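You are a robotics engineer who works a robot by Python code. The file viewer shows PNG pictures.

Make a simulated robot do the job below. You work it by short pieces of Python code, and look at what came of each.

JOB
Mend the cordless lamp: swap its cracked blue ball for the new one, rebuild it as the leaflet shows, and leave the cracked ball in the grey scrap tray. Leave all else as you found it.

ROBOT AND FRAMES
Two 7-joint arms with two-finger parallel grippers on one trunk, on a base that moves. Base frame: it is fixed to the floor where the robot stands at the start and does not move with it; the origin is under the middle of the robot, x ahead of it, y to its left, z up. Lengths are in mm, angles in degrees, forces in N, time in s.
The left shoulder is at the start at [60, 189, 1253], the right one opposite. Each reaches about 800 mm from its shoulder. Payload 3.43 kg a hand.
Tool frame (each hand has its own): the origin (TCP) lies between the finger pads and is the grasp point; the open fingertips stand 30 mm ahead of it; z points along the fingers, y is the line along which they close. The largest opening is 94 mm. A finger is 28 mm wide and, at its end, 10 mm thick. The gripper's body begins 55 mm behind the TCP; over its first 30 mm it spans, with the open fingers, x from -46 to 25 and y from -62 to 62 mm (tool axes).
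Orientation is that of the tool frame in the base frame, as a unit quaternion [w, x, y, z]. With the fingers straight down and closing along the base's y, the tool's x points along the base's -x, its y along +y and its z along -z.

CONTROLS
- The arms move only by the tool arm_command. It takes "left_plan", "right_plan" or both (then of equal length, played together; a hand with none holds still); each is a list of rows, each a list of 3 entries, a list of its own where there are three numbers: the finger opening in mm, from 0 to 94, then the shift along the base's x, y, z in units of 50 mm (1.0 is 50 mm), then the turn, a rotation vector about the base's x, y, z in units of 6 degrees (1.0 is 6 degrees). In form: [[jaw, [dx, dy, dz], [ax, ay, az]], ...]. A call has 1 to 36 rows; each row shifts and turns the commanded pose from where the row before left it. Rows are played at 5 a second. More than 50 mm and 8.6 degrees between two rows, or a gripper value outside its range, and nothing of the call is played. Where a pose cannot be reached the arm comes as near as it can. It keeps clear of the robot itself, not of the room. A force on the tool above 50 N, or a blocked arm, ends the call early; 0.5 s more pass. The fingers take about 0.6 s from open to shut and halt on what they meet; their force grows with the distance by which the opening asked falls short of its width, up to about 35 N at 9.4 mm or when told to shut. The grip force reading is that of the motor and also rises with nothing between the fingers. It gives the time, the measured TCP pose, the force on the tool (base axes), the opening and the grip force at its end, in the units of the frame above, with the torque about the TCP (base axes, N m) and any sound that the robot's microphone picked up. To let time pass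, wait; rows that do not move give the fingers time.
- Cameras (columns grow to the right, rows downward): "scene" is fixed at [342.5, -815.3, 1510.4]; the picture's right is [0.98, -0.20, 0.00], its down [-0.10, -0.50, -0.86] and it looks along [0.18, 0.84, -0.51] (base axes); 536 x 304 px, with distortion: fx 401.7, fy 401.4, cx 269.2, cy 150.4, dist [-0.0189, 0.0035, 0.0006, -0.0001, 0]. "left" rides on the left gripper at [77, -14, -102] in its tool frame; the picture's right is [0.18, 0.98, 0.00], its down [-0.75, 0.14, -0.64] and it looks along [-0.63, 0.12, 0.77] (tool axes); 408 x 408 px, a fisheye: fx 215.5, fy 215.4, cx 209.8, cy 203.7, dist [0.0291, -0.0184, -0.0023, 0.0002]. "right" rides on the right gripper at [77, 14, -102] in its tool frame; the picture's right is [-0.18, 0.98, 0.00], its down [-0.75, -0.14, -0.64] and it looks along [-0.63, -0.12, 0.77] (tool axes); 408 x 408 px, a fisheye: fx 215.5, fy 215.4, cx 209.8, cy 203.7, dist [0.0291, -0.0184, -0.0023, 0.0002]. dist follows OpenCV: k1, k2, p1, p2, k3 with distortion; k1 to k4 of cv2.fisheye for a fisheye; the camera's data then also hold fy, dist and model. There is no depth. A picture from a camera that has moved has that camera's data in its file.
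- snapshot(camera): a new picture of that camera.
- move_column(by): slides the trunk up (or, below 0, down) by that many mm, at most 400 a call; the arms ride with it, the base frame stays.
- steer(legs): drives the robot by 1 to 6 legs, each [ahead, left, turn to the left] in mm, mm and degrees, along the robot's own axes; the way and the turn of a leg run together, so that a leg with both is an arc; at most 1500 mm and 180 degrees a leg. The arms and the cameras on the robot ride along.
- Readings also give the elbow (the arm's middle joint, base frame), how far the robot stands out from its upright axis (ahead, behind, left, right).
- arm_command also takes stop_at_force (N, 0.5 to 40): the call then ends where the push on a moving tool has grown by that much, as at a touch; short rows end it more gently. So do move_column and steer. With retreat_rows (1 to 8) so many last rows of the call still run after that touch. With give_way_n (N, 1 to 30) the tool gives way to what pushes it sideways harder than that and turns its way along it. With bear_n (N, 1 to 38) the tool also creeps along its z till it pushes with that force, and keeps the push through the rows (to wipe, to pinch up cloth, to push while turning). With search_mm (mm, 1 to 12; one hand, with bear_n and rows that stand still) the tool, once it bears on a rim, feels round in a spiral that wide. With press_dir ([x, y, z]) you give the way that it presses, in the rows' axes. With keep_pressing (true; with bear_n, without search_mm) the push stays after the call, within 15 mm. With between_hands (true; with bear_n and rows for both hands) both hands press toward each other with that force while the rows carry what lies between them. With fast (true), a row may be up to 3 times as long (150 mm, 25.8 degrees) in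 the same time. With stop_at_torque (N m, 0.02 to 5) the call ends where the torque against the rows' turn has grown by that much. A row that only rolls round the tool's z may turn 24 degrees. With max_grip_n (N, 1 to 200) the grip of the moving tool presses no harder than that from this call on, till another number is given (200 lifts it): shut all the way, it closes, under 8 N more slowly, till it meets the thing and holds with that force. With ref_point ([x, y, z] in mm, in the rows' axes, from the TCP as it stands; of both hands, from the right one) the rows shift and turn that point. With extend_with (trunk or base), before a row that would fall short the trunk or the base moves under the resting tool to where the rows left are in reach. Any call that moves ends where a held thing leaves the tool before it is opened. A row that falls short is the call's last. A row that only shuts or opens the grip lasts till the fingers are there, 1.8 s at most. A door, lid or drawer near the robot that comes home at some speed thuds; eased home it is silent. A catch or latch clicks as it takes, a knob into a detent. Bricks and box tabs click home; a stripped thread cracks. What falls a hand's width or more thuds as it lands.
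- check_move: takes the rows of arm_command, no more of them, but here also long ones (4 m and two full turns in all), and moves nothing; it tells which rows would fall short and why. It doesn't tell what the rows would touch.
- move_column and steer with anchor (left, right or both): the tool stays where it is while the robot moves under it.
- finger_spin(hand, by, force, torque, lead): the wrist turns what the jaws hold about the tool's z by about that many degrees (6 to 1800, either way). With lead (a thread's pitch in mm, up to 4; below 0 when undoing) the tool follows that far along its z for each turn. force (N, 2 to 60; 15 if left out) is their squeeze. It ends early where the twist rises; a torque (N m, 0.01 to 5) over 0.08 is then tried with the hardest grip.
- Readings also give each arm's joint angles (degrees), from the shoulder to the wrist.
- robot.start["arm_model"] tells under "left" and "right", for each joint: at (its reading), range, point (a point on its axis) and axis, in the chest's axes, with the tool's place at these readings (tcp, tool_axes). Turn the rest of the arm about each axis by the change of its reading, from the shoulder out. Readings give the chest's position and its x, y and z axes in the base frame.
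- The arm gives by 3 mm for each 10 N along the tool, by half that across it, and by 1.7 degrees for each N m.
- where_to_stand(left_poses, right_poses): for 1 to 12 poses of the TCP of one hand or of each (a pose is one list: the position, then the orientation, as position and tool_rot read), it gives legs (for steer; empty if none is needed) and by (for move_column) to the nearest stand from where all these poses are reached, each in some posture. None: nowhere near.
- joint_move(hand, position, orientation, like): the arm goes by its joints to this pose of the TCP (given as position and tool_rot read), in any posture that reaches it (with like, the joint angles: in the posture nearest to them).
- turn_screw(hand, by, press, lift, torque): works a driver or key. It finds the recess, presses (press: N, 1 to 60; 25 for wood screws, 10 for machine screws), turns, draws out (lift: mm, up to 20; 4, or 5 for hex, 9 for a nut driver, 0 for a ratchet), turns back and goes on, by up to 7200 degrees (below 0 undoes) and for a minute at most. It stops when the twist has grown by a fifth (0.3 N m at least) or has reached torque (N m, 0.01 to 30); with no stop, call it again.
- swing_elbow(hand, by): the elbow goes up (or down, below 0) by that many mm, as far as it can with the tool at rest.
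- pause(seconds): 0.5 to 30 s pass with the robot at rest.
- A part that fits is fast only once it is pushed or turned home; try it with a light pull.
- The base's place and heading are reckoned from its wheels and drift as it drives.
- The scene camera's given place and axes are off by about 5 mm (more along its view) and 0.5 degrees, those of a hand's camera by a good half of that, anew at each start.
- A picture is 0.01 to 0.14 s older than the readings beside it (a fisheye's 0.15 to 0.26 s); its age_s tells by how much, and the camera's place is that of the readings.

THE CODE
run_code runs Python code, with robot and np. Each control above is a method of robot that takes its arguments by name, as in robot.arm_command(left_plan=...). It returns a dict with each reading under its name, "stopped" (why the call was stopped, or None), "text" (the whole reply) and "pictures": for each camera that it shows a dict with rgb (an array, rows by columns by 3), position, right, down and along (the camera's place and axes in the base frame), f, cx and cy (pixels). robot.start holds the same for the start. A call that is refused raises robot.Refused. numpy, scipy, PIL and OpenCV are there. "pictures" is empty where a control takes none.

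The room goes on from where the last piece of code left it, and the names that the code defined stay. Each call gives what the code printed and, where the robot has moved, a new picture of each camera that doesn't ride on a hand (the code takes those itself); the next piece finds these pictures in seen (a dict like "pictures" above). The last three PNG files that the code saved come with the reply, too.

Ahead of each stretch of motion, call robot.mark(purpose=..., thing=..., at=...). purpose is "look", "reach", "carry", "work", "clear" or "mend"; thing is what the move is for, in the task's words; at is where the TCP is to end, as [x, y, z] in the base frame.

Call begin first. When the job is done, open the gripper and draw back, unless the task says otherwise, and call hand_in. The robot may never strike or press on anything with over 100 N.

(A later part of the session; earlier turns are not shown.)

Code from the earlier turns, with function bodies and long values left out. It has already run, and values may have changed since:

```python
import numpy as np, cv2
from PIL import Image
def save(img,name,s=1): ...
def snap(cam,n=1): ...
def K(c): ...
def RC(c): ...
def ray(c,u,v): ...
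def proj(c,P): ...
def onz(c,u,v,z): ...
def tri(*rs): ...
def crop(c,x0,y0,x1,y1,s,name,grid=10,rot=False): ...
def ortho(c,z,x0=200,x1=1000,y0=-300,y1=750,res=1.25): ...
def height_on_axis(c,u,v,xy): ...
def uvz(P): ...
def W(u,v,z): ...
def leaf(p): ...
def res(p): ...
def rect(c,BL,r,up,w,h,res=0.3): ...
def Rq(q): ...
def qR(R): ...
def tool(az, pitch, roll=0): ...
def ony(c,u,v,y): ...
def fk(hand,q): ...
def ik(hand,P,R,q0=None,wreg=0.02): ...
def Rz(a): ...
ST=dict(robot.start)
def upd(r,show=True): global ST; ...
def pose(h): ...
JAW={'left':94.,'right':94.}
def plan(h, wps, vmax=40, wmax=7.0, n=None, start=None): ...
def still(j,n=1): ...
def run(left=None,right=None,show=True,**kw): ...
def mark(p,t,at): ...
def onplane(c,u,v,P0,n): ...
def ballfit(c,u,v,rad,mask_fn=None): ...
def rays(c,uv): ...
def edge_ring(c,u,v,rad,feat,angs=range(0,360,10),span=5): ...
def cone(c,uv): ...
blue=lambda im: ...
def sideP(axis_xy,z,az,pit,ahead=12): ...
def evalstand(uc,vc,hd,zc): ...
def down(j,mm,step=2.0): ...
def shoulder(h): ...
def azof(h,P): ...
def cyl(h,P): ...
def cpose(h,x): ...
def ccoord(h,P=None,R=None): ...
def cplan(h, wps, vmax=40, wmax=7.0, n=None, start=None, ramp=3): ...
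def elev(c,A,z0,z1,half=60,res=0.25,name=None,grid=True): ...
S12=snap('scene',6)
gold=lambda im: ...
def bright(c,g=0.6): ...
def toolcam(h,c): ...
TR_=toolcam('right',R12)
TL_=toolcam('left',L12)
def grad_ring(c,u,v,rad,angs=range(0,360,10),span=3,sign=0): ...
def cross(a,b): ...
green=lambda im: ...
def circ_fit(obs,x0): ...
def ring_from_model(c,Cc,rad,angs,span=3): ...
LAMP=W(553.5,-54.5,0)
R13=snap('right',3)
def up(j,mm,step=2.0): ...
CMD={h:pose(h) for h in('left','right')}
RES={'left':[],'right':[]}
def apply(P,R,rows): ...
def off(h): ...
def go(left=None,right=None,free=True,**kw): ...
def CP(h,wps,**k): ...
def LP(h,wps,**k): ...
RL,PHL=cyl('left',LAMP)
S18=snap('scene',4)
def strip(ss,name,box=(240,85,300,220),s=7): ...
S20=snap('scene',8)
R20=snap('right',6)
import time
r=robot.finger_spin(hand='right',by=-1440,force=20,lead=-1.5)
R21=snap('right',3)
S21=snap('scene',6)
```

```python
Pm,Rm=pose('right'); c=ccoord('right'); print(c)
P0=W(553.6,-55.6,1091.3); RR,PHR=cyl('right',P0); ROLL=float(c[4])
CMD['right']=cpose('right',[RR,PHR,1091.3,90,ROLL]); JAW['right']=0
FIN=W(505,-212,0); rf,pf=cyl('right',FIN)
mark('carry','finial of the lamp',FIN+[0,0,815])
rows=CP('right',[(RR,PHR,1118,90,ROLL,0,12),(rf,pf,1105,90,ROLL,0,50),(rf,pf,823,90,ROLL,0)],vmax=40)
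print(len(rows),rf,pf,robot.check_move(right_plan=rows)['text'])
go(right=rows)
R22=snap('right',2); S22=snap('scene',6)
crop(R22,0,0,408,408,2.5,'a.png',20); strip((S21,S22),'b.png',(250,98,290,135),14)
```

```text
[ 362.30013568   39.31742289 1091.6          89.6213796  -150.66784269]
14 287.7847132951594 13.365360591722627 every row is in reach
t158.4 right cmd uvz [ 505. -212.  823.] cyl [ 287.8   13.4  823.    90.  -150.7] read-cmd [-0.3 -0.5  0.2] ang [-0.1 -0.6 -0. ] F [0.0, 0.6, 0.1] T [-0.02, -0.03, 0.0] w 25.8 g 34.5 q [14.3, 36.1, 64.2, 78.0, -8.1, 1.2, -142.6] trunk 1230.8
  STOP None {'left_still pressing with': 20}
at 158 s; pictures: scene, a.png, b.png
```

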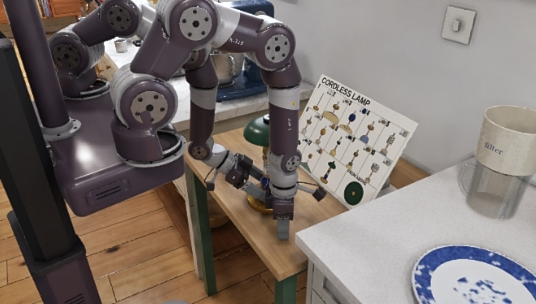

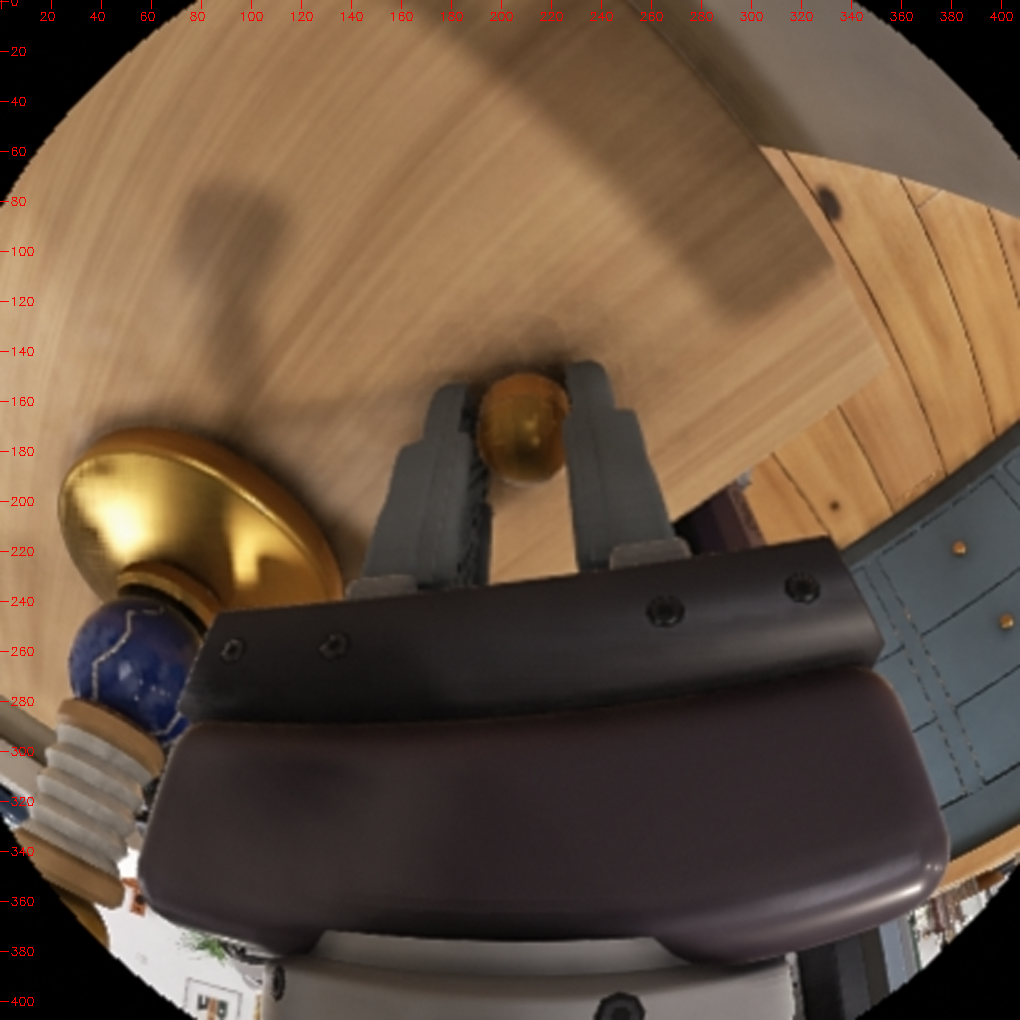

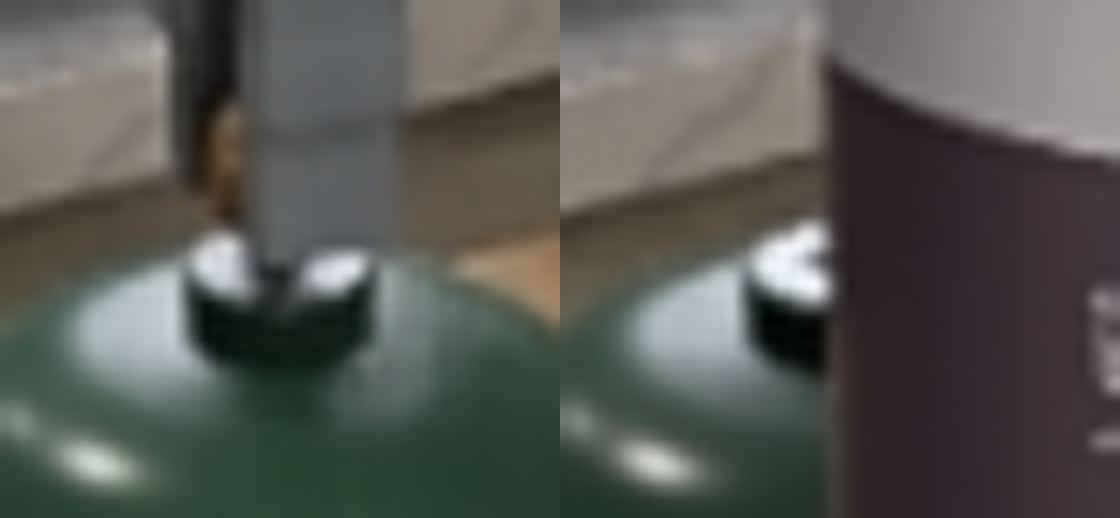

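```python
r=go(right=down(0,18,1.8),stop_at_force=3)
print(ST['left_position'],ST['left_wrist_force'])
R23=snap('right',4)
if r['stopped']:
    FINP=CMD['right']
    mark('clear','finial of the lamp',FINP[0]+[0,0,40])
    go(right=still(42,2),free=False)
    R24=snap('right',4)
    strip((bright(R21,.7),bright(R23,.7),bright(R24,.7)),'a.png',(170,125,250,205),6)
```

```text
t160.6 right cmd uvz [ 505.  -212.   811.1] cyl [ 287.8   13.4  811.1   90.  -150.7] read-cmd [ 0.3 -1.1  0.2] ang [-0.1 -0.6  0.1] F [-0.1, 0.6, -0.1] T [0.0, -0.02, 0.01] w 25.8 g 34.0 q [14.4, 37.9, 65.6, 74.8, -9.1, 1.3, -141.6] trunk 1230.7
  STOP stopped in row 9 (right hand): the force on the tool changed by as much as was asked; the commanded pose now lies on the row's line, as far along as the tool got {'left_still pressing with': 20, 'stopped in row 9 (right hand)': "the force on the tool changed by as much as was asked; the commanded pose now lies on the row's line, as far along as the tool got"}
[514.8, 118.2, 830.8] [-1.5, -0.7, 19.8]
t161.4 right cmd uvz [ 505.  -212.   811.1] cyl [ 287.8   13.4  811.1   90.  -150.7] read-cmd [ 0.5 -1.5 -0.1] ang [-0.1 -0.6  0.1] F [0.09, -0.25, -0.17] T [-0.04, -0.01, -0.01] w 41.6 g 0.1 q [14.5, 38.2, 65.2, 75.0, -9.0, 1.1, -141.8] trunk 1230.8
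  STOP None {'left_still pressing with': 20}
at 161 s; pictures: scene, a.png
```

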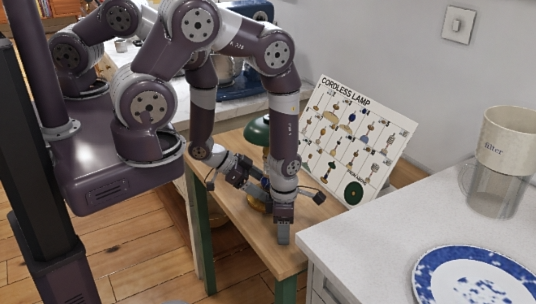

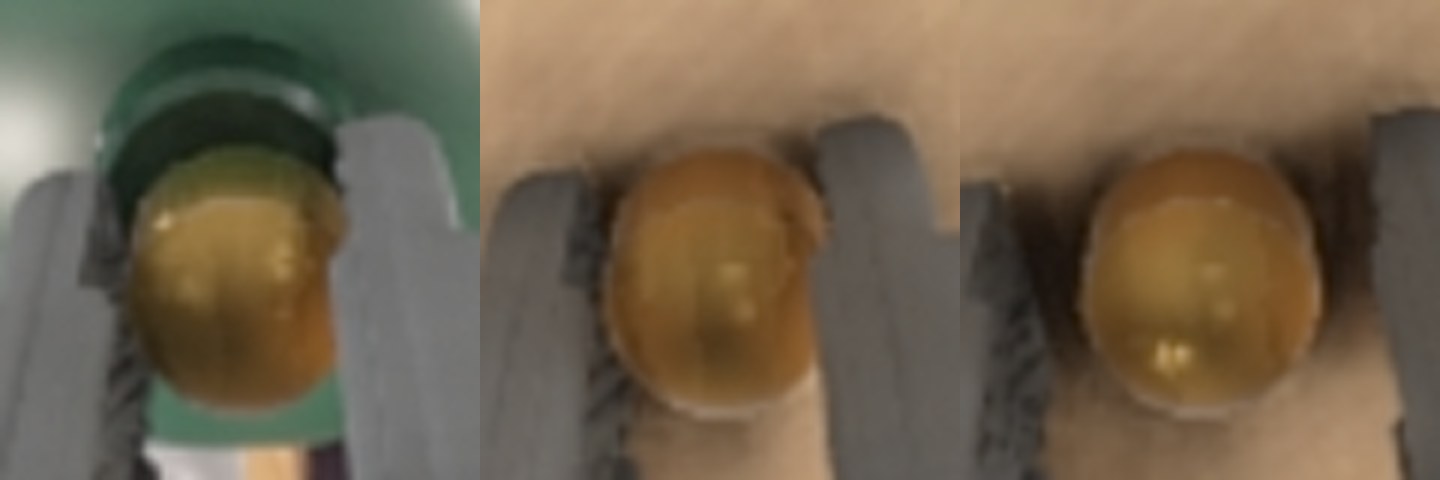

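```python
mark('reach','green shade',[P0[0],P0[1],1068])
rows=CP('right',[(rf,pf,1112,90,ROLL,48,50),(RR,PHR,1112,90,ROLL,52,20),(RR,PHR,1068.5,90,ROLL,52)],vmax=40)
print(len(rows),robot.check_move(right_plan=rows)['text'])
go(right=rows)
R25=snap('right',4); S25=snap('scene',6)
crop(bright(R25,.7),140,110,280,240,7,'a.png',10); strip((S21,S25),'b.png',(250,98,290,135),14)
```

```text
15 every row is in reach
t164.9 right cmd uvz [ 553.6  -55.6 1068.5] cyl [ 362.5   39.4 1068.5   90.  -150.7] read-cmd [ 0.4  0.2 -0.2] ang [ 0.1 -0.3 -0.1] F [0.3, 0.1, 0.7] T [0.01, -0.01, 0.0] w 52.1 g 0.1 q [-11.6, 11.1, 37.0, 94.7, -0.2, 36.9, -150.4] trunk 1232.5
  STOP None {'left_still pressing with': 20}
at 165 s; pictures: scene, a.png, b.png
```

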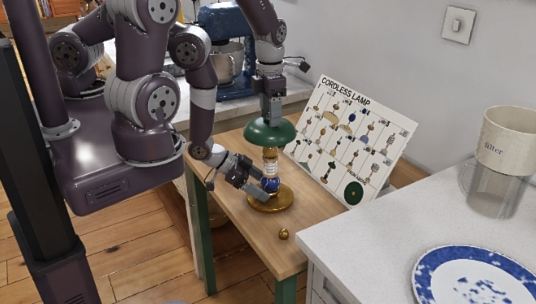

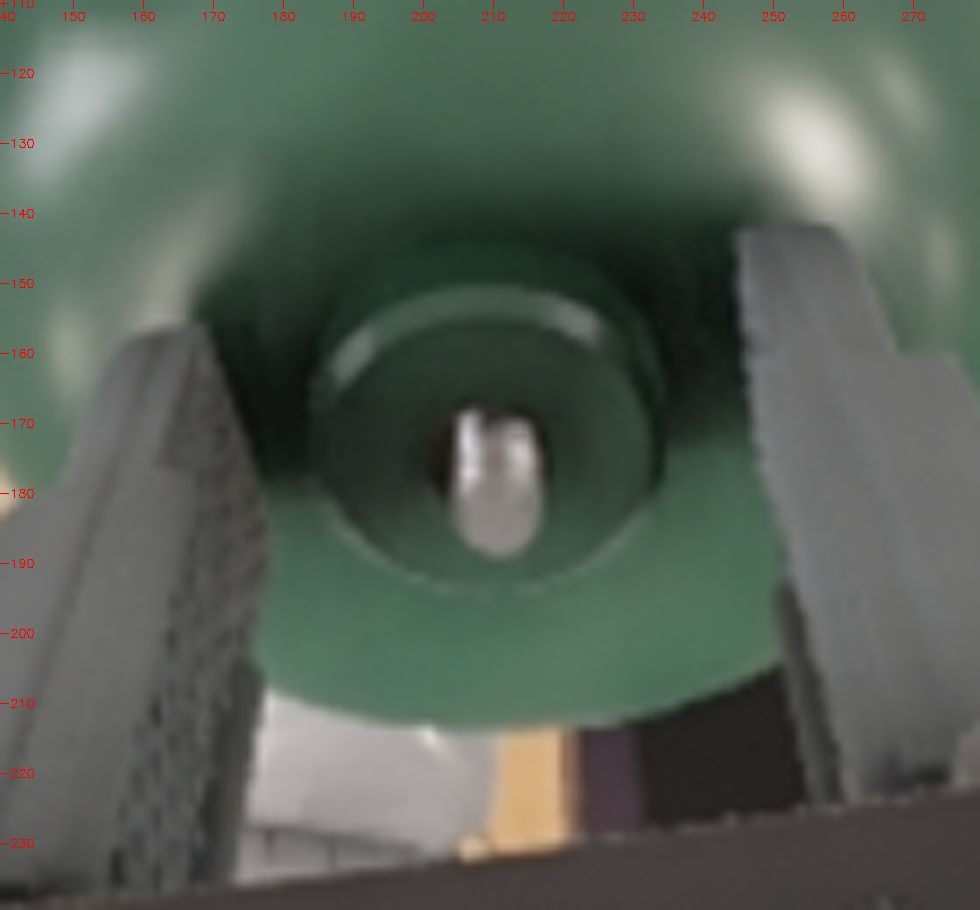

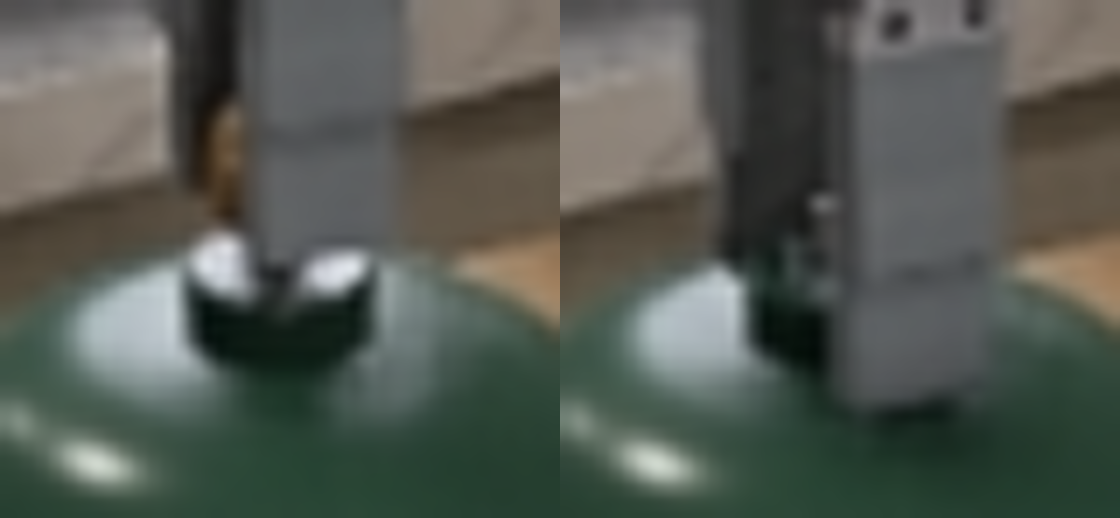

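```python
go(right=still(0,3),free=False,max_grip_n=30)
R26=snap('right',4); SHP=CMD['right']
mark('carry','green shade',W(620,-220,875))
r=go(right=CP('right',[(RR,PHR,1090,90,ROLL,0)],vmax=6),stop_at_force=8)
R27=snap('right',4); S27=snap('scene',4)
strip((bright(R26,.7),bright(R27,.7)),'a.png',(160,125,260,215),7); strip((S25,S27),'b.png')
```

```text
t166.0 right cmd uvz [ 553.6  -55.6 1068.5] cyl [ 362.5   39.4 1068.5   90.  -150.7] read-cmd [ 0.2 -0.2 -0.3] ang [ 0.  -0.3 -0.1] F [0.23, 0.6, 0.6] T [0.0, 0.0, 0.01] w 36.5 g 27.8 q [-11.6, 11.0, 37.1, 94.8, -0.2, 36.8, -150.4] trunk 1232.5
  STOP None {'left_still pressing with': 20}
t167.7 right cmd uvz [ 553.6  -55.6 1090. ] cyl [ 362.5   39.4 1090.    90.  -150.7] read-cmd [ 0.7  0.1 -0.7] ang [ 0.1 -0.3 -0.1] F [0.2, -0.5, -2.3] T [-0.04, 0.0, -0.02] w 36.5 g 27.6 q [-11.6, 8.9, 35.4, 95.3, -0.2, 40.1, -150.4] trunk 1232.5
  STOP None {'left_still pressing with': 20}
at 168 s; pictures: scene, a.png, b.png
```

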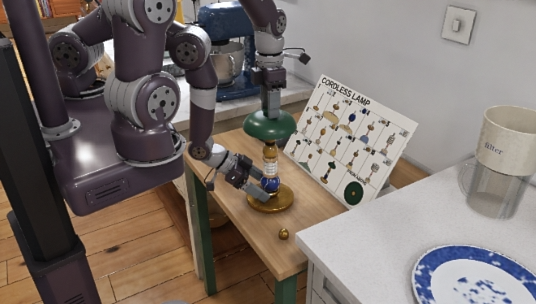

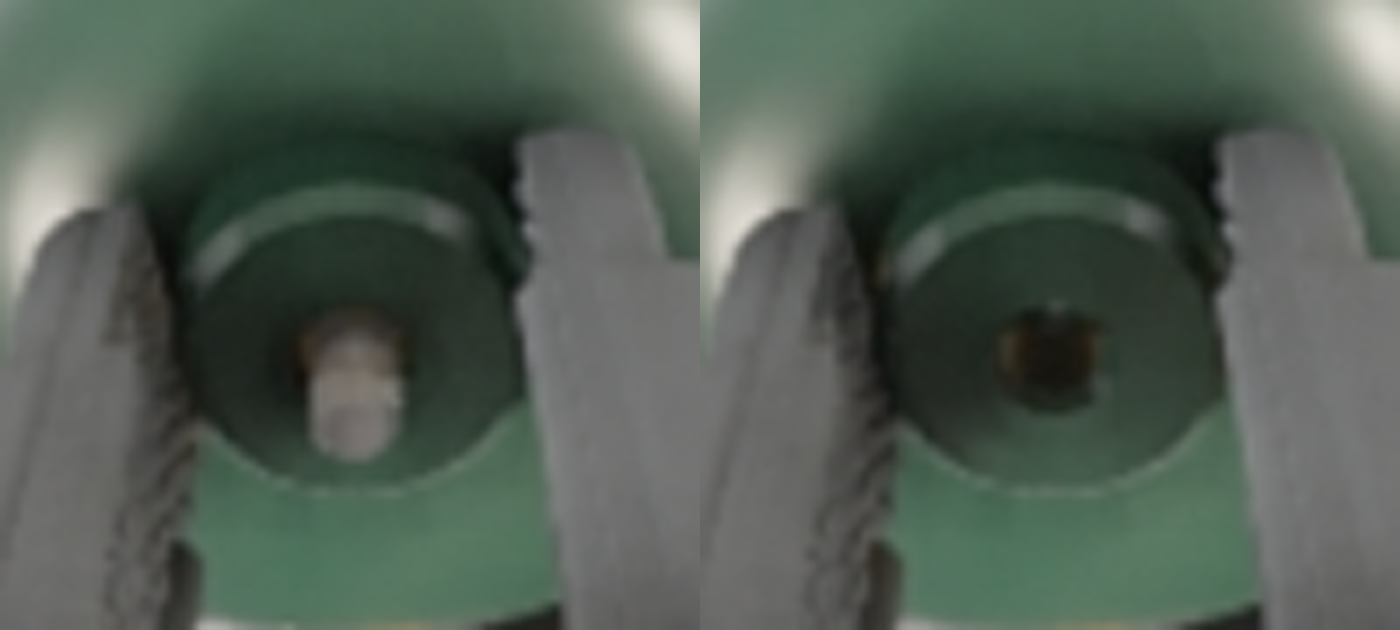

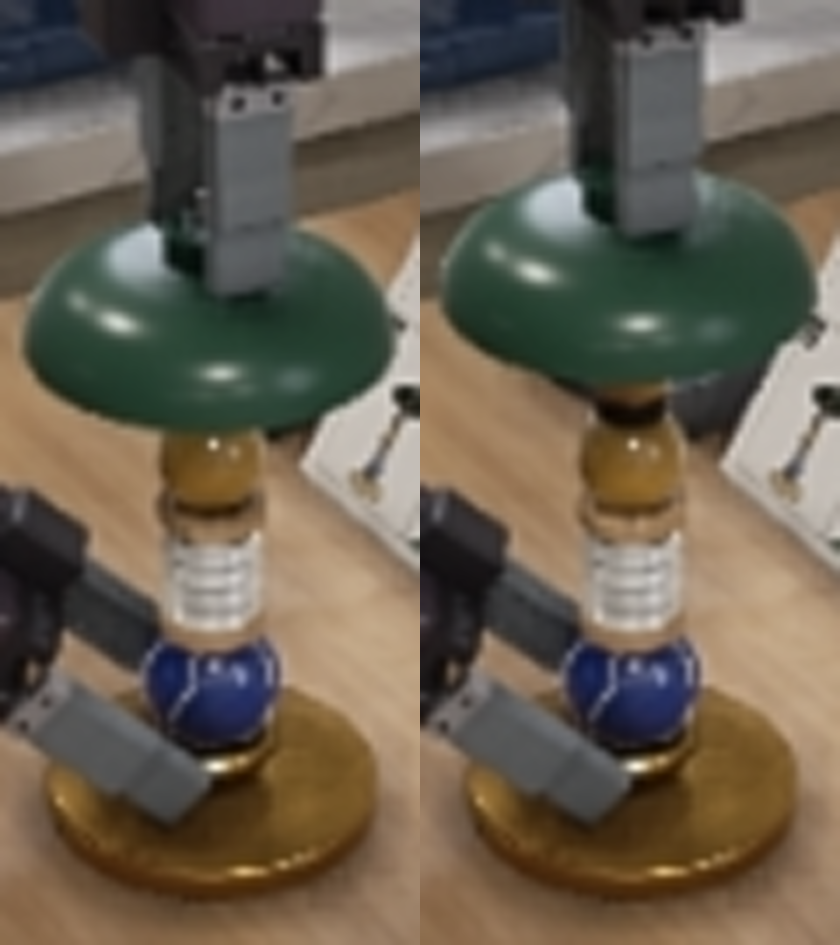

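```python
SHADE=W(620,-220,0); rs,ps=cyl('right',SHADE)
rows=CP('right',[(RR,PHR,1160,90,ROLL,0,22),(rs,ps,1150,90,ROLL,0,45),(rs,ps,885,90,ROLL,0)],vmax=36)
print(len(rows),rs,ps,robot.check_move(right_plan=rows)['text'])
go(right=rows)
R28=snap('right',3); S28=snap('scene',8)
elev(S28,LAMP,900,1080,50,0.15,'a.png'); crop(bright(R28,.7),0,0,408,408,2.5,'b.png',20)
```

```text
16 403.06261323180354 13.352563858243693 every row is in reach
t171.4 right cmd uvz [ 620. -220.  885.] cyl [ 403.1   13.4  885.    90.  -150.7] read-cmd [-0.6  0.4  0.5] ang [-0.2 -0.6 -0. ] F [0.0, 0.7, -1.4] T [-0.02, 0.01, 0.01] w 36.5 g 28.1 q [14.2, 43.2, 40.6, 74.8, -0.6, 21.0, -149.8] trunk 1231.6
  STOP None {'left_still pressing with': 20}
at 171 s; pictures: scene, a.png, b.png
```

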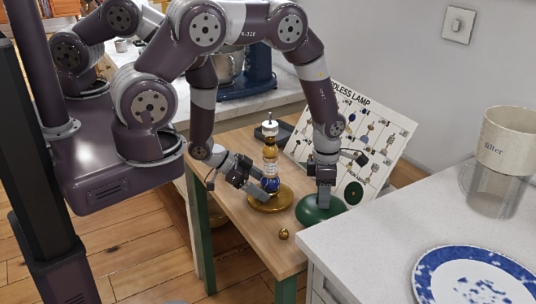

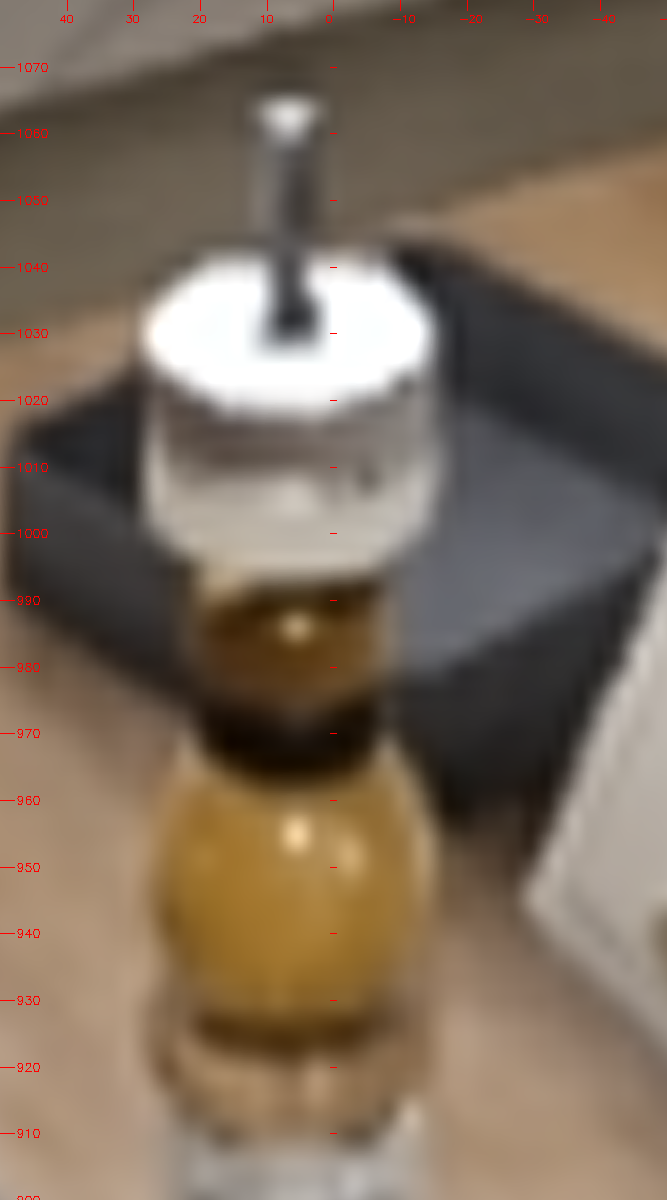

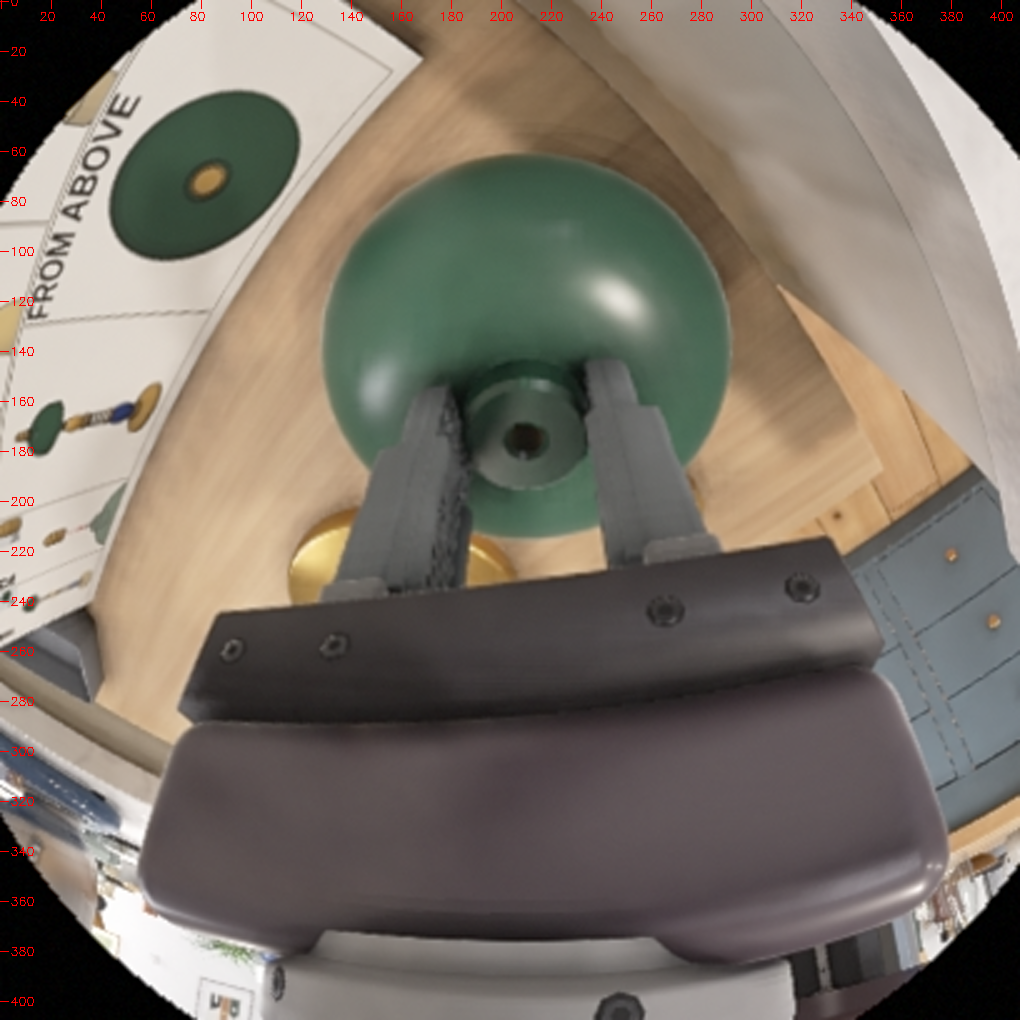

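```python
AH=13.
mark('reach','light module (part 10)',cpose('left',[RL-AH,PHL,1036,40,0])[0])
CMD['left']=cpose('left',[RL-30,PHL,830,40,0]); RES['left']=[]
rows=CP('left',[(RL-32,PHL,1000,40,0,72,30),(RL-AH-1,PHL,1038,40,0,66)],vmax=36)
print(len(rows),robot.check_move(left_plan=rows)['text'])
go(left=rows)
def mount(h):
    sg=-1 if h=='left' else 1
    d=dict(TL_ if h=='left' else TR_); d['position']=np.array([77.,14*sg,-102.])
    al=np.array([-0.6305,-0.119*sg,0.767]); al/=np.linalg.norm(al); rt=np.array([-0.184*sg,0.983,0]); rt-=al*(rt@al); rt/=np.linalg.norm(rt)
    d['along']=al; d['right']=rt; d['down']=np.cross(al,rt); return d
MNT={h:mount(h) for h in('left','right')}
def shot(h,n=4):
    c=snap(h,n); P,R=CMD[h]; m=MNT[h]; c['given']={k:c[k] for k in('position','right','down','along')}
    c['position']=P+R@m['position']
    for k in('right','down','along'): c[k]=R@m[k]
    c['cmd']=(P.copy(),R.copy()); return c
L29=shot('left'); print(MNT['left']['down'],'given-cmd cam',(L29['given']['position']-L29['position']).round(1))
elev(L29,LAMP,930,1065,50,0.125,'a.png'); crop(L29,100,40,320,250,4,'b.png',20)
```

```text
8 every row is in reach
t173.5 left cmd uvz [ 541.4  -47.5 1038. ] cyl [ 453.2  -12.7 1038.    40.     0. ] read-cmd [ 0.6  0.1 -6.3] ang [ 0.3 -0.2 -0.2] F [-0.5, -0.2, -0.9] T [0.02, -0.01, 0.02] w 65.9 g 0.0 q [-40.7, 20.5, 41.6, 107.5, 0.5, -39.8, -0.7] trunk 1231.3
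[-0.75391414  0.14111923 -0.64163762] given-cmd cam [ 0.3  0.4 -6.5]
at 173 s; pictures: scene, a.png, b.png
```

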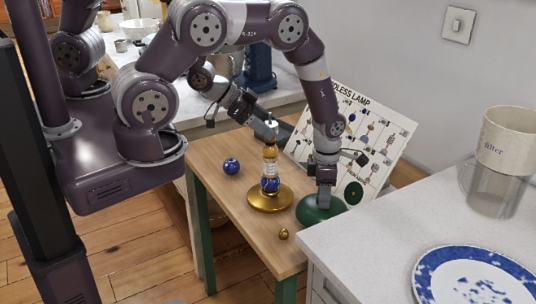

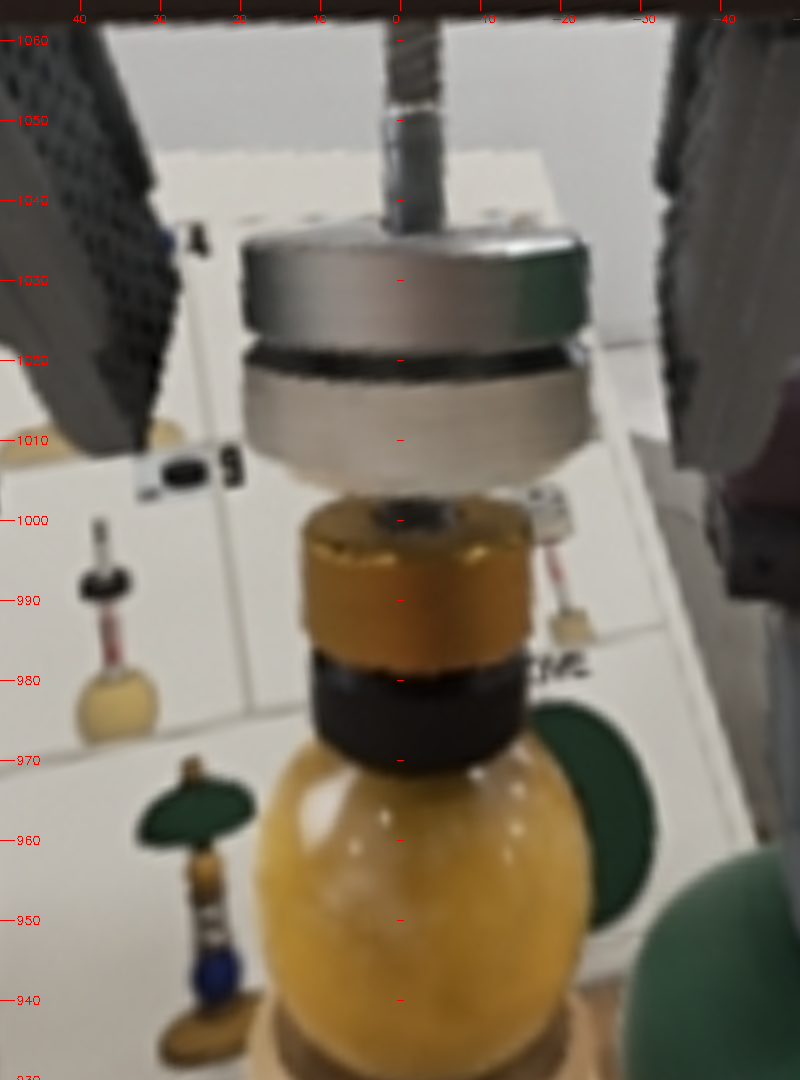

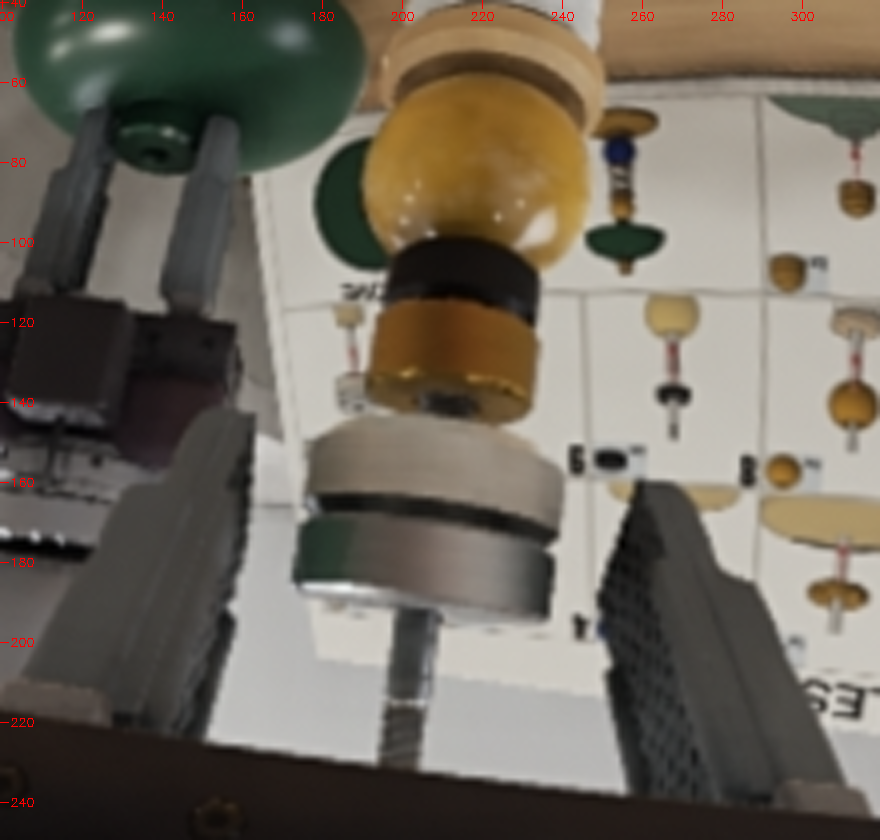

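```python
CMD['left']=(CMD['left'][0]+[0.3,0.2,-6.4],CMD['left'][1]); RES['left']=[]
L29=shot('left',8)
crop(bright(L29,.8),165,105,255,205,12,'a.png',10,rot=False)
im=Image.open('a.png').rotate(180); im.save('a.png')
elev(L29,LAMP,950,1060,35,0.1,'b.png')
```

```text
at 173 s; pictures: a.png, b.png
```

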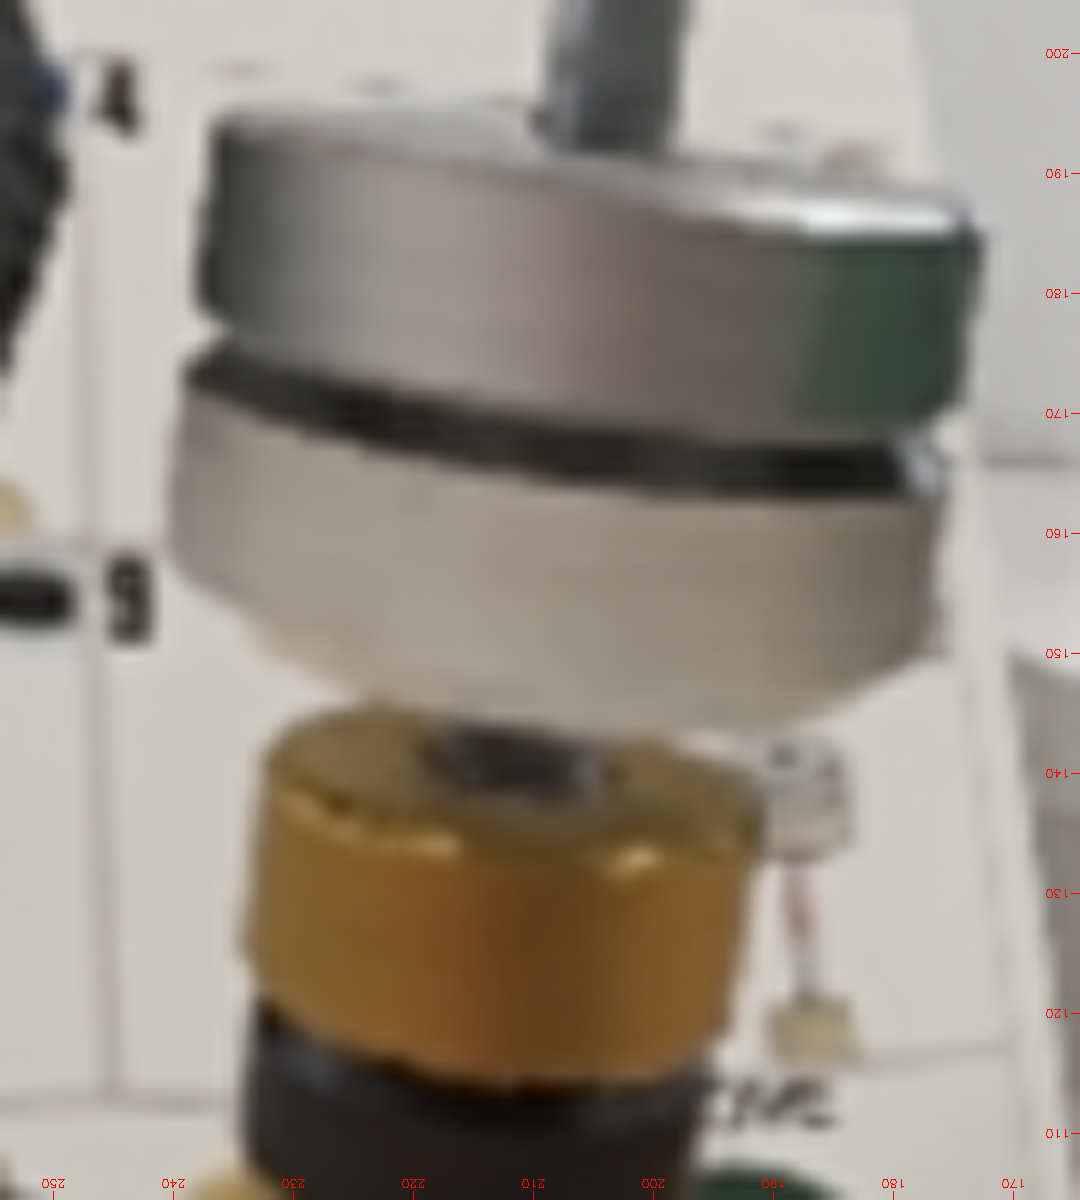

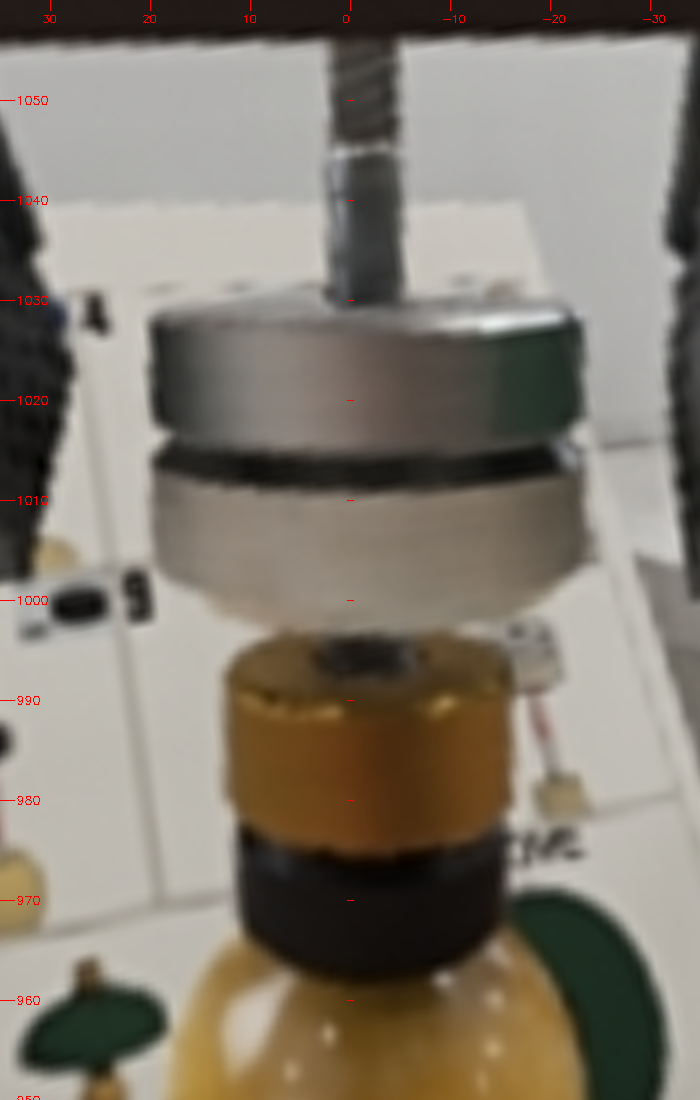

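```python
ZT=777.5; ZTIP=1058.
PHL=PHL-np.degrees(1.5/RL); LAMP=cpose('left',[RL,PHL,0,40,0])[0]; print(uvz(LAMP))
PART={}
def cm(h='left'): return ccoord(h,*CMD[h])
def spot(r,rel): return (float(r),float(rel+17.3))
SPOT={10:spot(495,17.5),9:spot(495,10),8:spot(495,3.2),7:spot(495,-15.5),6:spot(370,15.5),5:spot(370,4),4:spot(358,-20.5)}
NAME={10:'light module (part 10)',9:'brass collar (part 9)',8:'black ring (part 8)',7:'amber ball (part 7)',6:'upper wooden disc (part 6)',5:'ribbed white spacer (part 5)',4:'lower wooden disc (part 4)',3:'new blue ball',0:'cracked blue ball'}
z=cm()[2]
go(left=CP('left',[(RL-AH,PHL,z+0.5,40,0,54)],n=2)+still(0,3),free=False,max_grip_n=20)
PART[10]=dict(zg=cm()[2],zb=993.5,w=ST['left_grip_width'],rod=shot('left'),cyl=cm())
mark('carry',NAME[10],cpose('left',[SPOT[10][0]-AH,SPOT[10][1],816,40,0])[0])
r=go(left=CP('left',[(RL-AH,PHL,z+16,40,0,0)],vmax=5),stop_at_force=5)
L30=shot('left'); a=elev(PART[10]['rod'],LAMP,950,1060,35,0.125); b=elev(L30,LAMP,950,1060,35,0.125); Image.fromarray(np.hstack([a,b])).save('a.png')
```

```text
[552.7 -55.8   0. ]
t175.4 left cmd uvz [ 541.5  -49.3 1032.1] cyl [ 454.2  -12.9 1032.1   40.     0. ] read-cmd [1.4 0.1 0.8] ang [ 0.1 -0.  -0.1] F [1.45, 1.18, -0.07] T [0.02, -0.03, 0.01] w 42.4 g 20.8 q [-40.7, 20.4, 41.5, 107.5, -0.1, -39.4, -0.2] trunk 1231.3
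t176.5 left cmd uvz [ 541.5  -49.3 1032.9] cyl [ 454.2  -12.9 1032.9   40.     0. ] read-cmd [1.5 0.1 0. ] ang [ 0.1  0.1 -0.1] F [2.0, 0.5, 0.3] T [0.0, -0.01, 0.03] w 42.4 g 20.8 q [-40.7, 20.4, 41.4, 107.5, -0.1, -39.2, -0.1] trunk 1231.4
  STOP stopped in row 3 (left hand): the force on the tool changed by as much as was asked; the commanded pose now lies on the row's line, as far along as the tool got {'stopped in row 3 (left hand)': "the force on the tool changed by as much as was asked; the commanded pose now lies on the row's line, as far along as the tool got"}
at 176 s; pictures: scene, a.png
```

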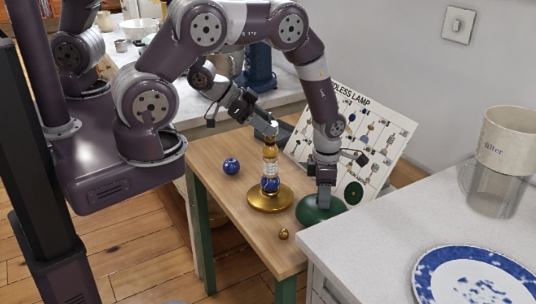

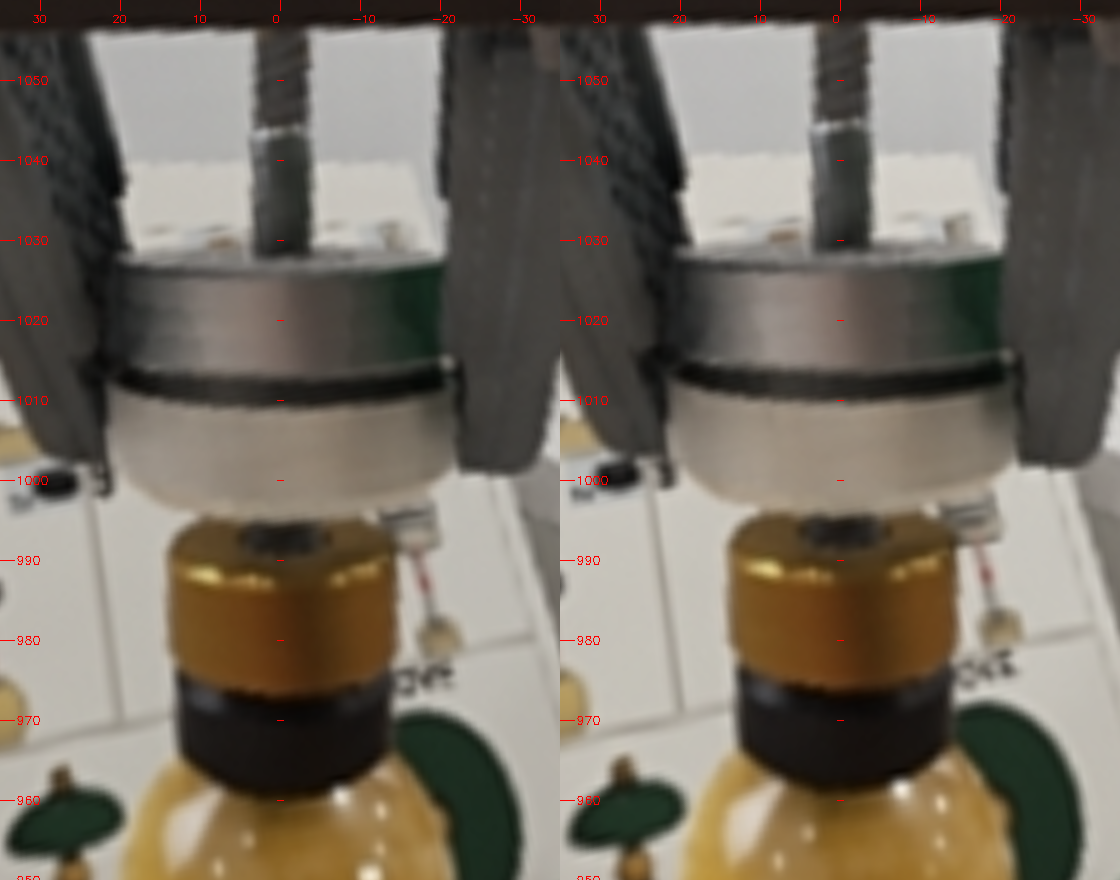

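```python
S30=snap('scene',6)
mark('work',NAME[10],CMD['left'][0]+[0,0,8])
r=go(left=up(0,8,1.0)+still(0,3),free=False,stop_at_force=12)
L31=shot('left'); S31=snap('scene',6)
a=elev(L30,LAMP,950,1060,35,0.125); b=elev(L31,LAMP,950,1060,35,0.125); Image.fromarray(np.hstack([a,b])).save('a.png'); strip((S30,S31),'b.png',(240,100,300,220),8)
```

```text
t179.4 left cmd uvz [ 541.5  -49.3 1040.9] cyl [ 454.2  -12.9 1040.9   40.     0. ] read-cmd [-0.2  0.3  2. ] ang [ 0.1 -0.  -0.1] F [1.47, 0.92, -0.63] T [-0.05, -0.05, 0.01] w 42.7 g 20.1 q [-40.8, 18.8, 41.0, 108.5, -0.1, -38.5, -0.2] trunk 1232.8
  STOP None {'heard': 'pop'}
at 179 s; pictures: scene, a.png, b.png
```

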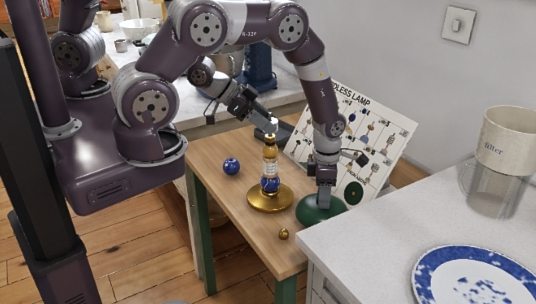

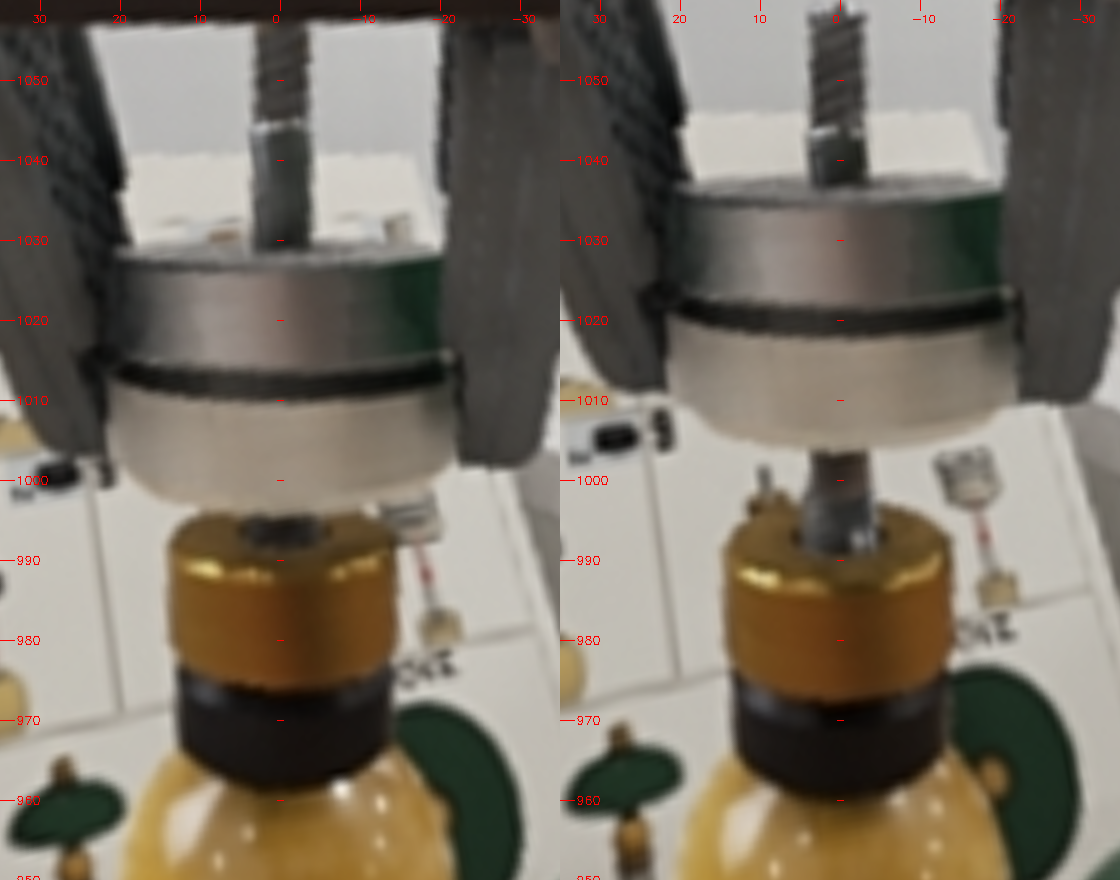

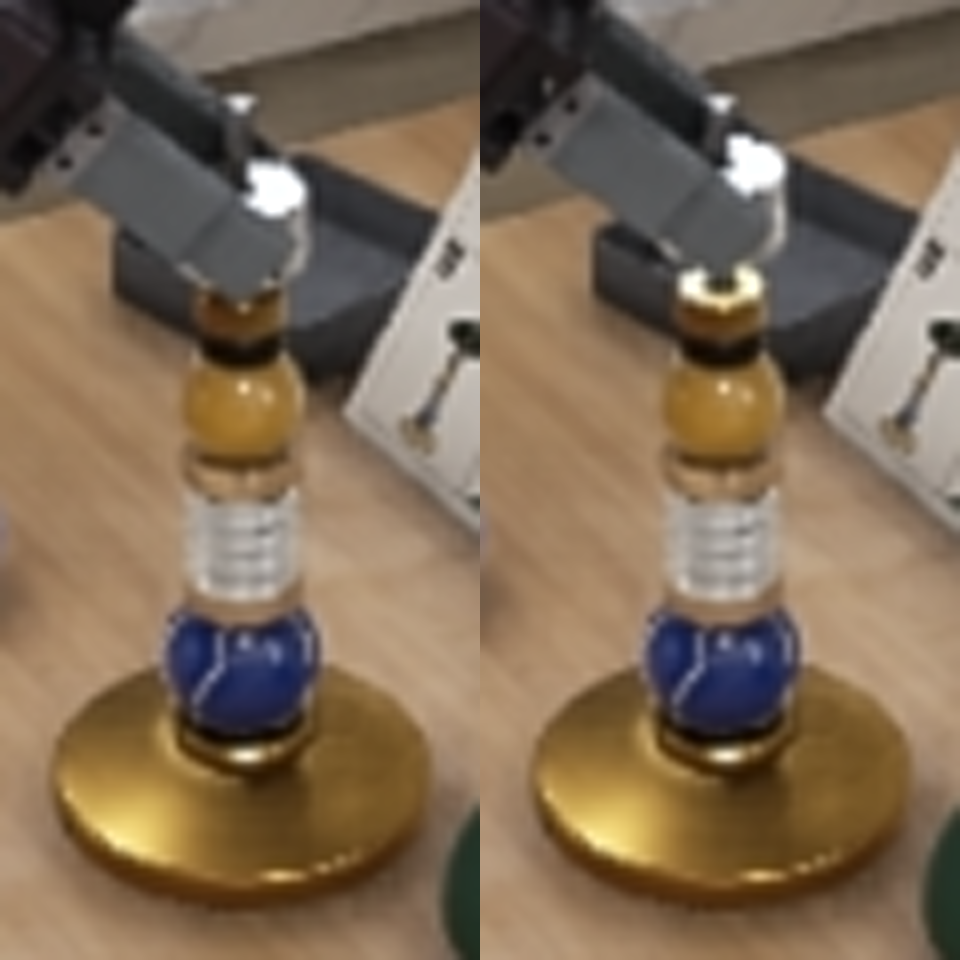

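```python
PART[10]['zb']=999.5
def carry_out(k,vrod=22):
    p=PART[k]; r0,ph0=cm()[:2]; rs_,ps_=SPOT[k]; dz=p['zg']-p['zb']; zc=ZTIP+dz+24; zt=ZT+dz
    mark('carry',NAME[k],cpose('left',[rs_-AH,ps_,zt,40,0])[0])
    rows=CP('left',[(r0,ph0,zc-19,40,0,0)],vmax=vrod); rows=rows
    # one flowing path: straight up the rod, over, and down
    mid=ph0+min(14,ps_-ph0)
    rows=CP('left',[(r0,ph0,zc,40,0,0,16),(r0+(rs_-AH-r0)*(mid-ph0)/(ps_-ph0)*.6,mid,zc-6,40,0,0,45),(rs_-AH,ps_,zt+95,40,0,0,60),(rs_-AH,ps_,zt+5,40,0,0)],vmax=vrod+10)
    return rows
rows=carry_out(10); print(len(rows),robot.check_move(left_plan=rows)['text'])
P,R=CMD['left']
for row in rows:
    P,R=apply(P,R,[row]); print(ccoord('left',P,R)[:3].round(1),end=' ')
```

```text
21 every row is in reach
[ 454.2  -12.9 1051.5] [ 454.2  -12.9 1072.6] [ 454.3  -12.8 1104.3] [ 455.5   -9.4 1113.1] [ 456.8   -5.4 1111.4] [ 458.3   -1.5 1107.7] [ 460.1    2.3 1097.6] [ 462.2    5.6 1081.2] [ 464.3    8.8 1062.3] [ 466.5   11.9 1043.4] [ 468.6   15.  1024.5] [ 470.7   18.1 1005.7] [472.8  21.2 987. ] [474.9  24.3 968.3] [477.   27.4 949.7] [479.   30.4 930.5] [480.8  33.  907.1] [481.8  34.5 878.4] [482.   34.8 846.8] [482.   34.8 825.7] [482.   34.8 815.1]
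at 179 s; pictures: scene
```

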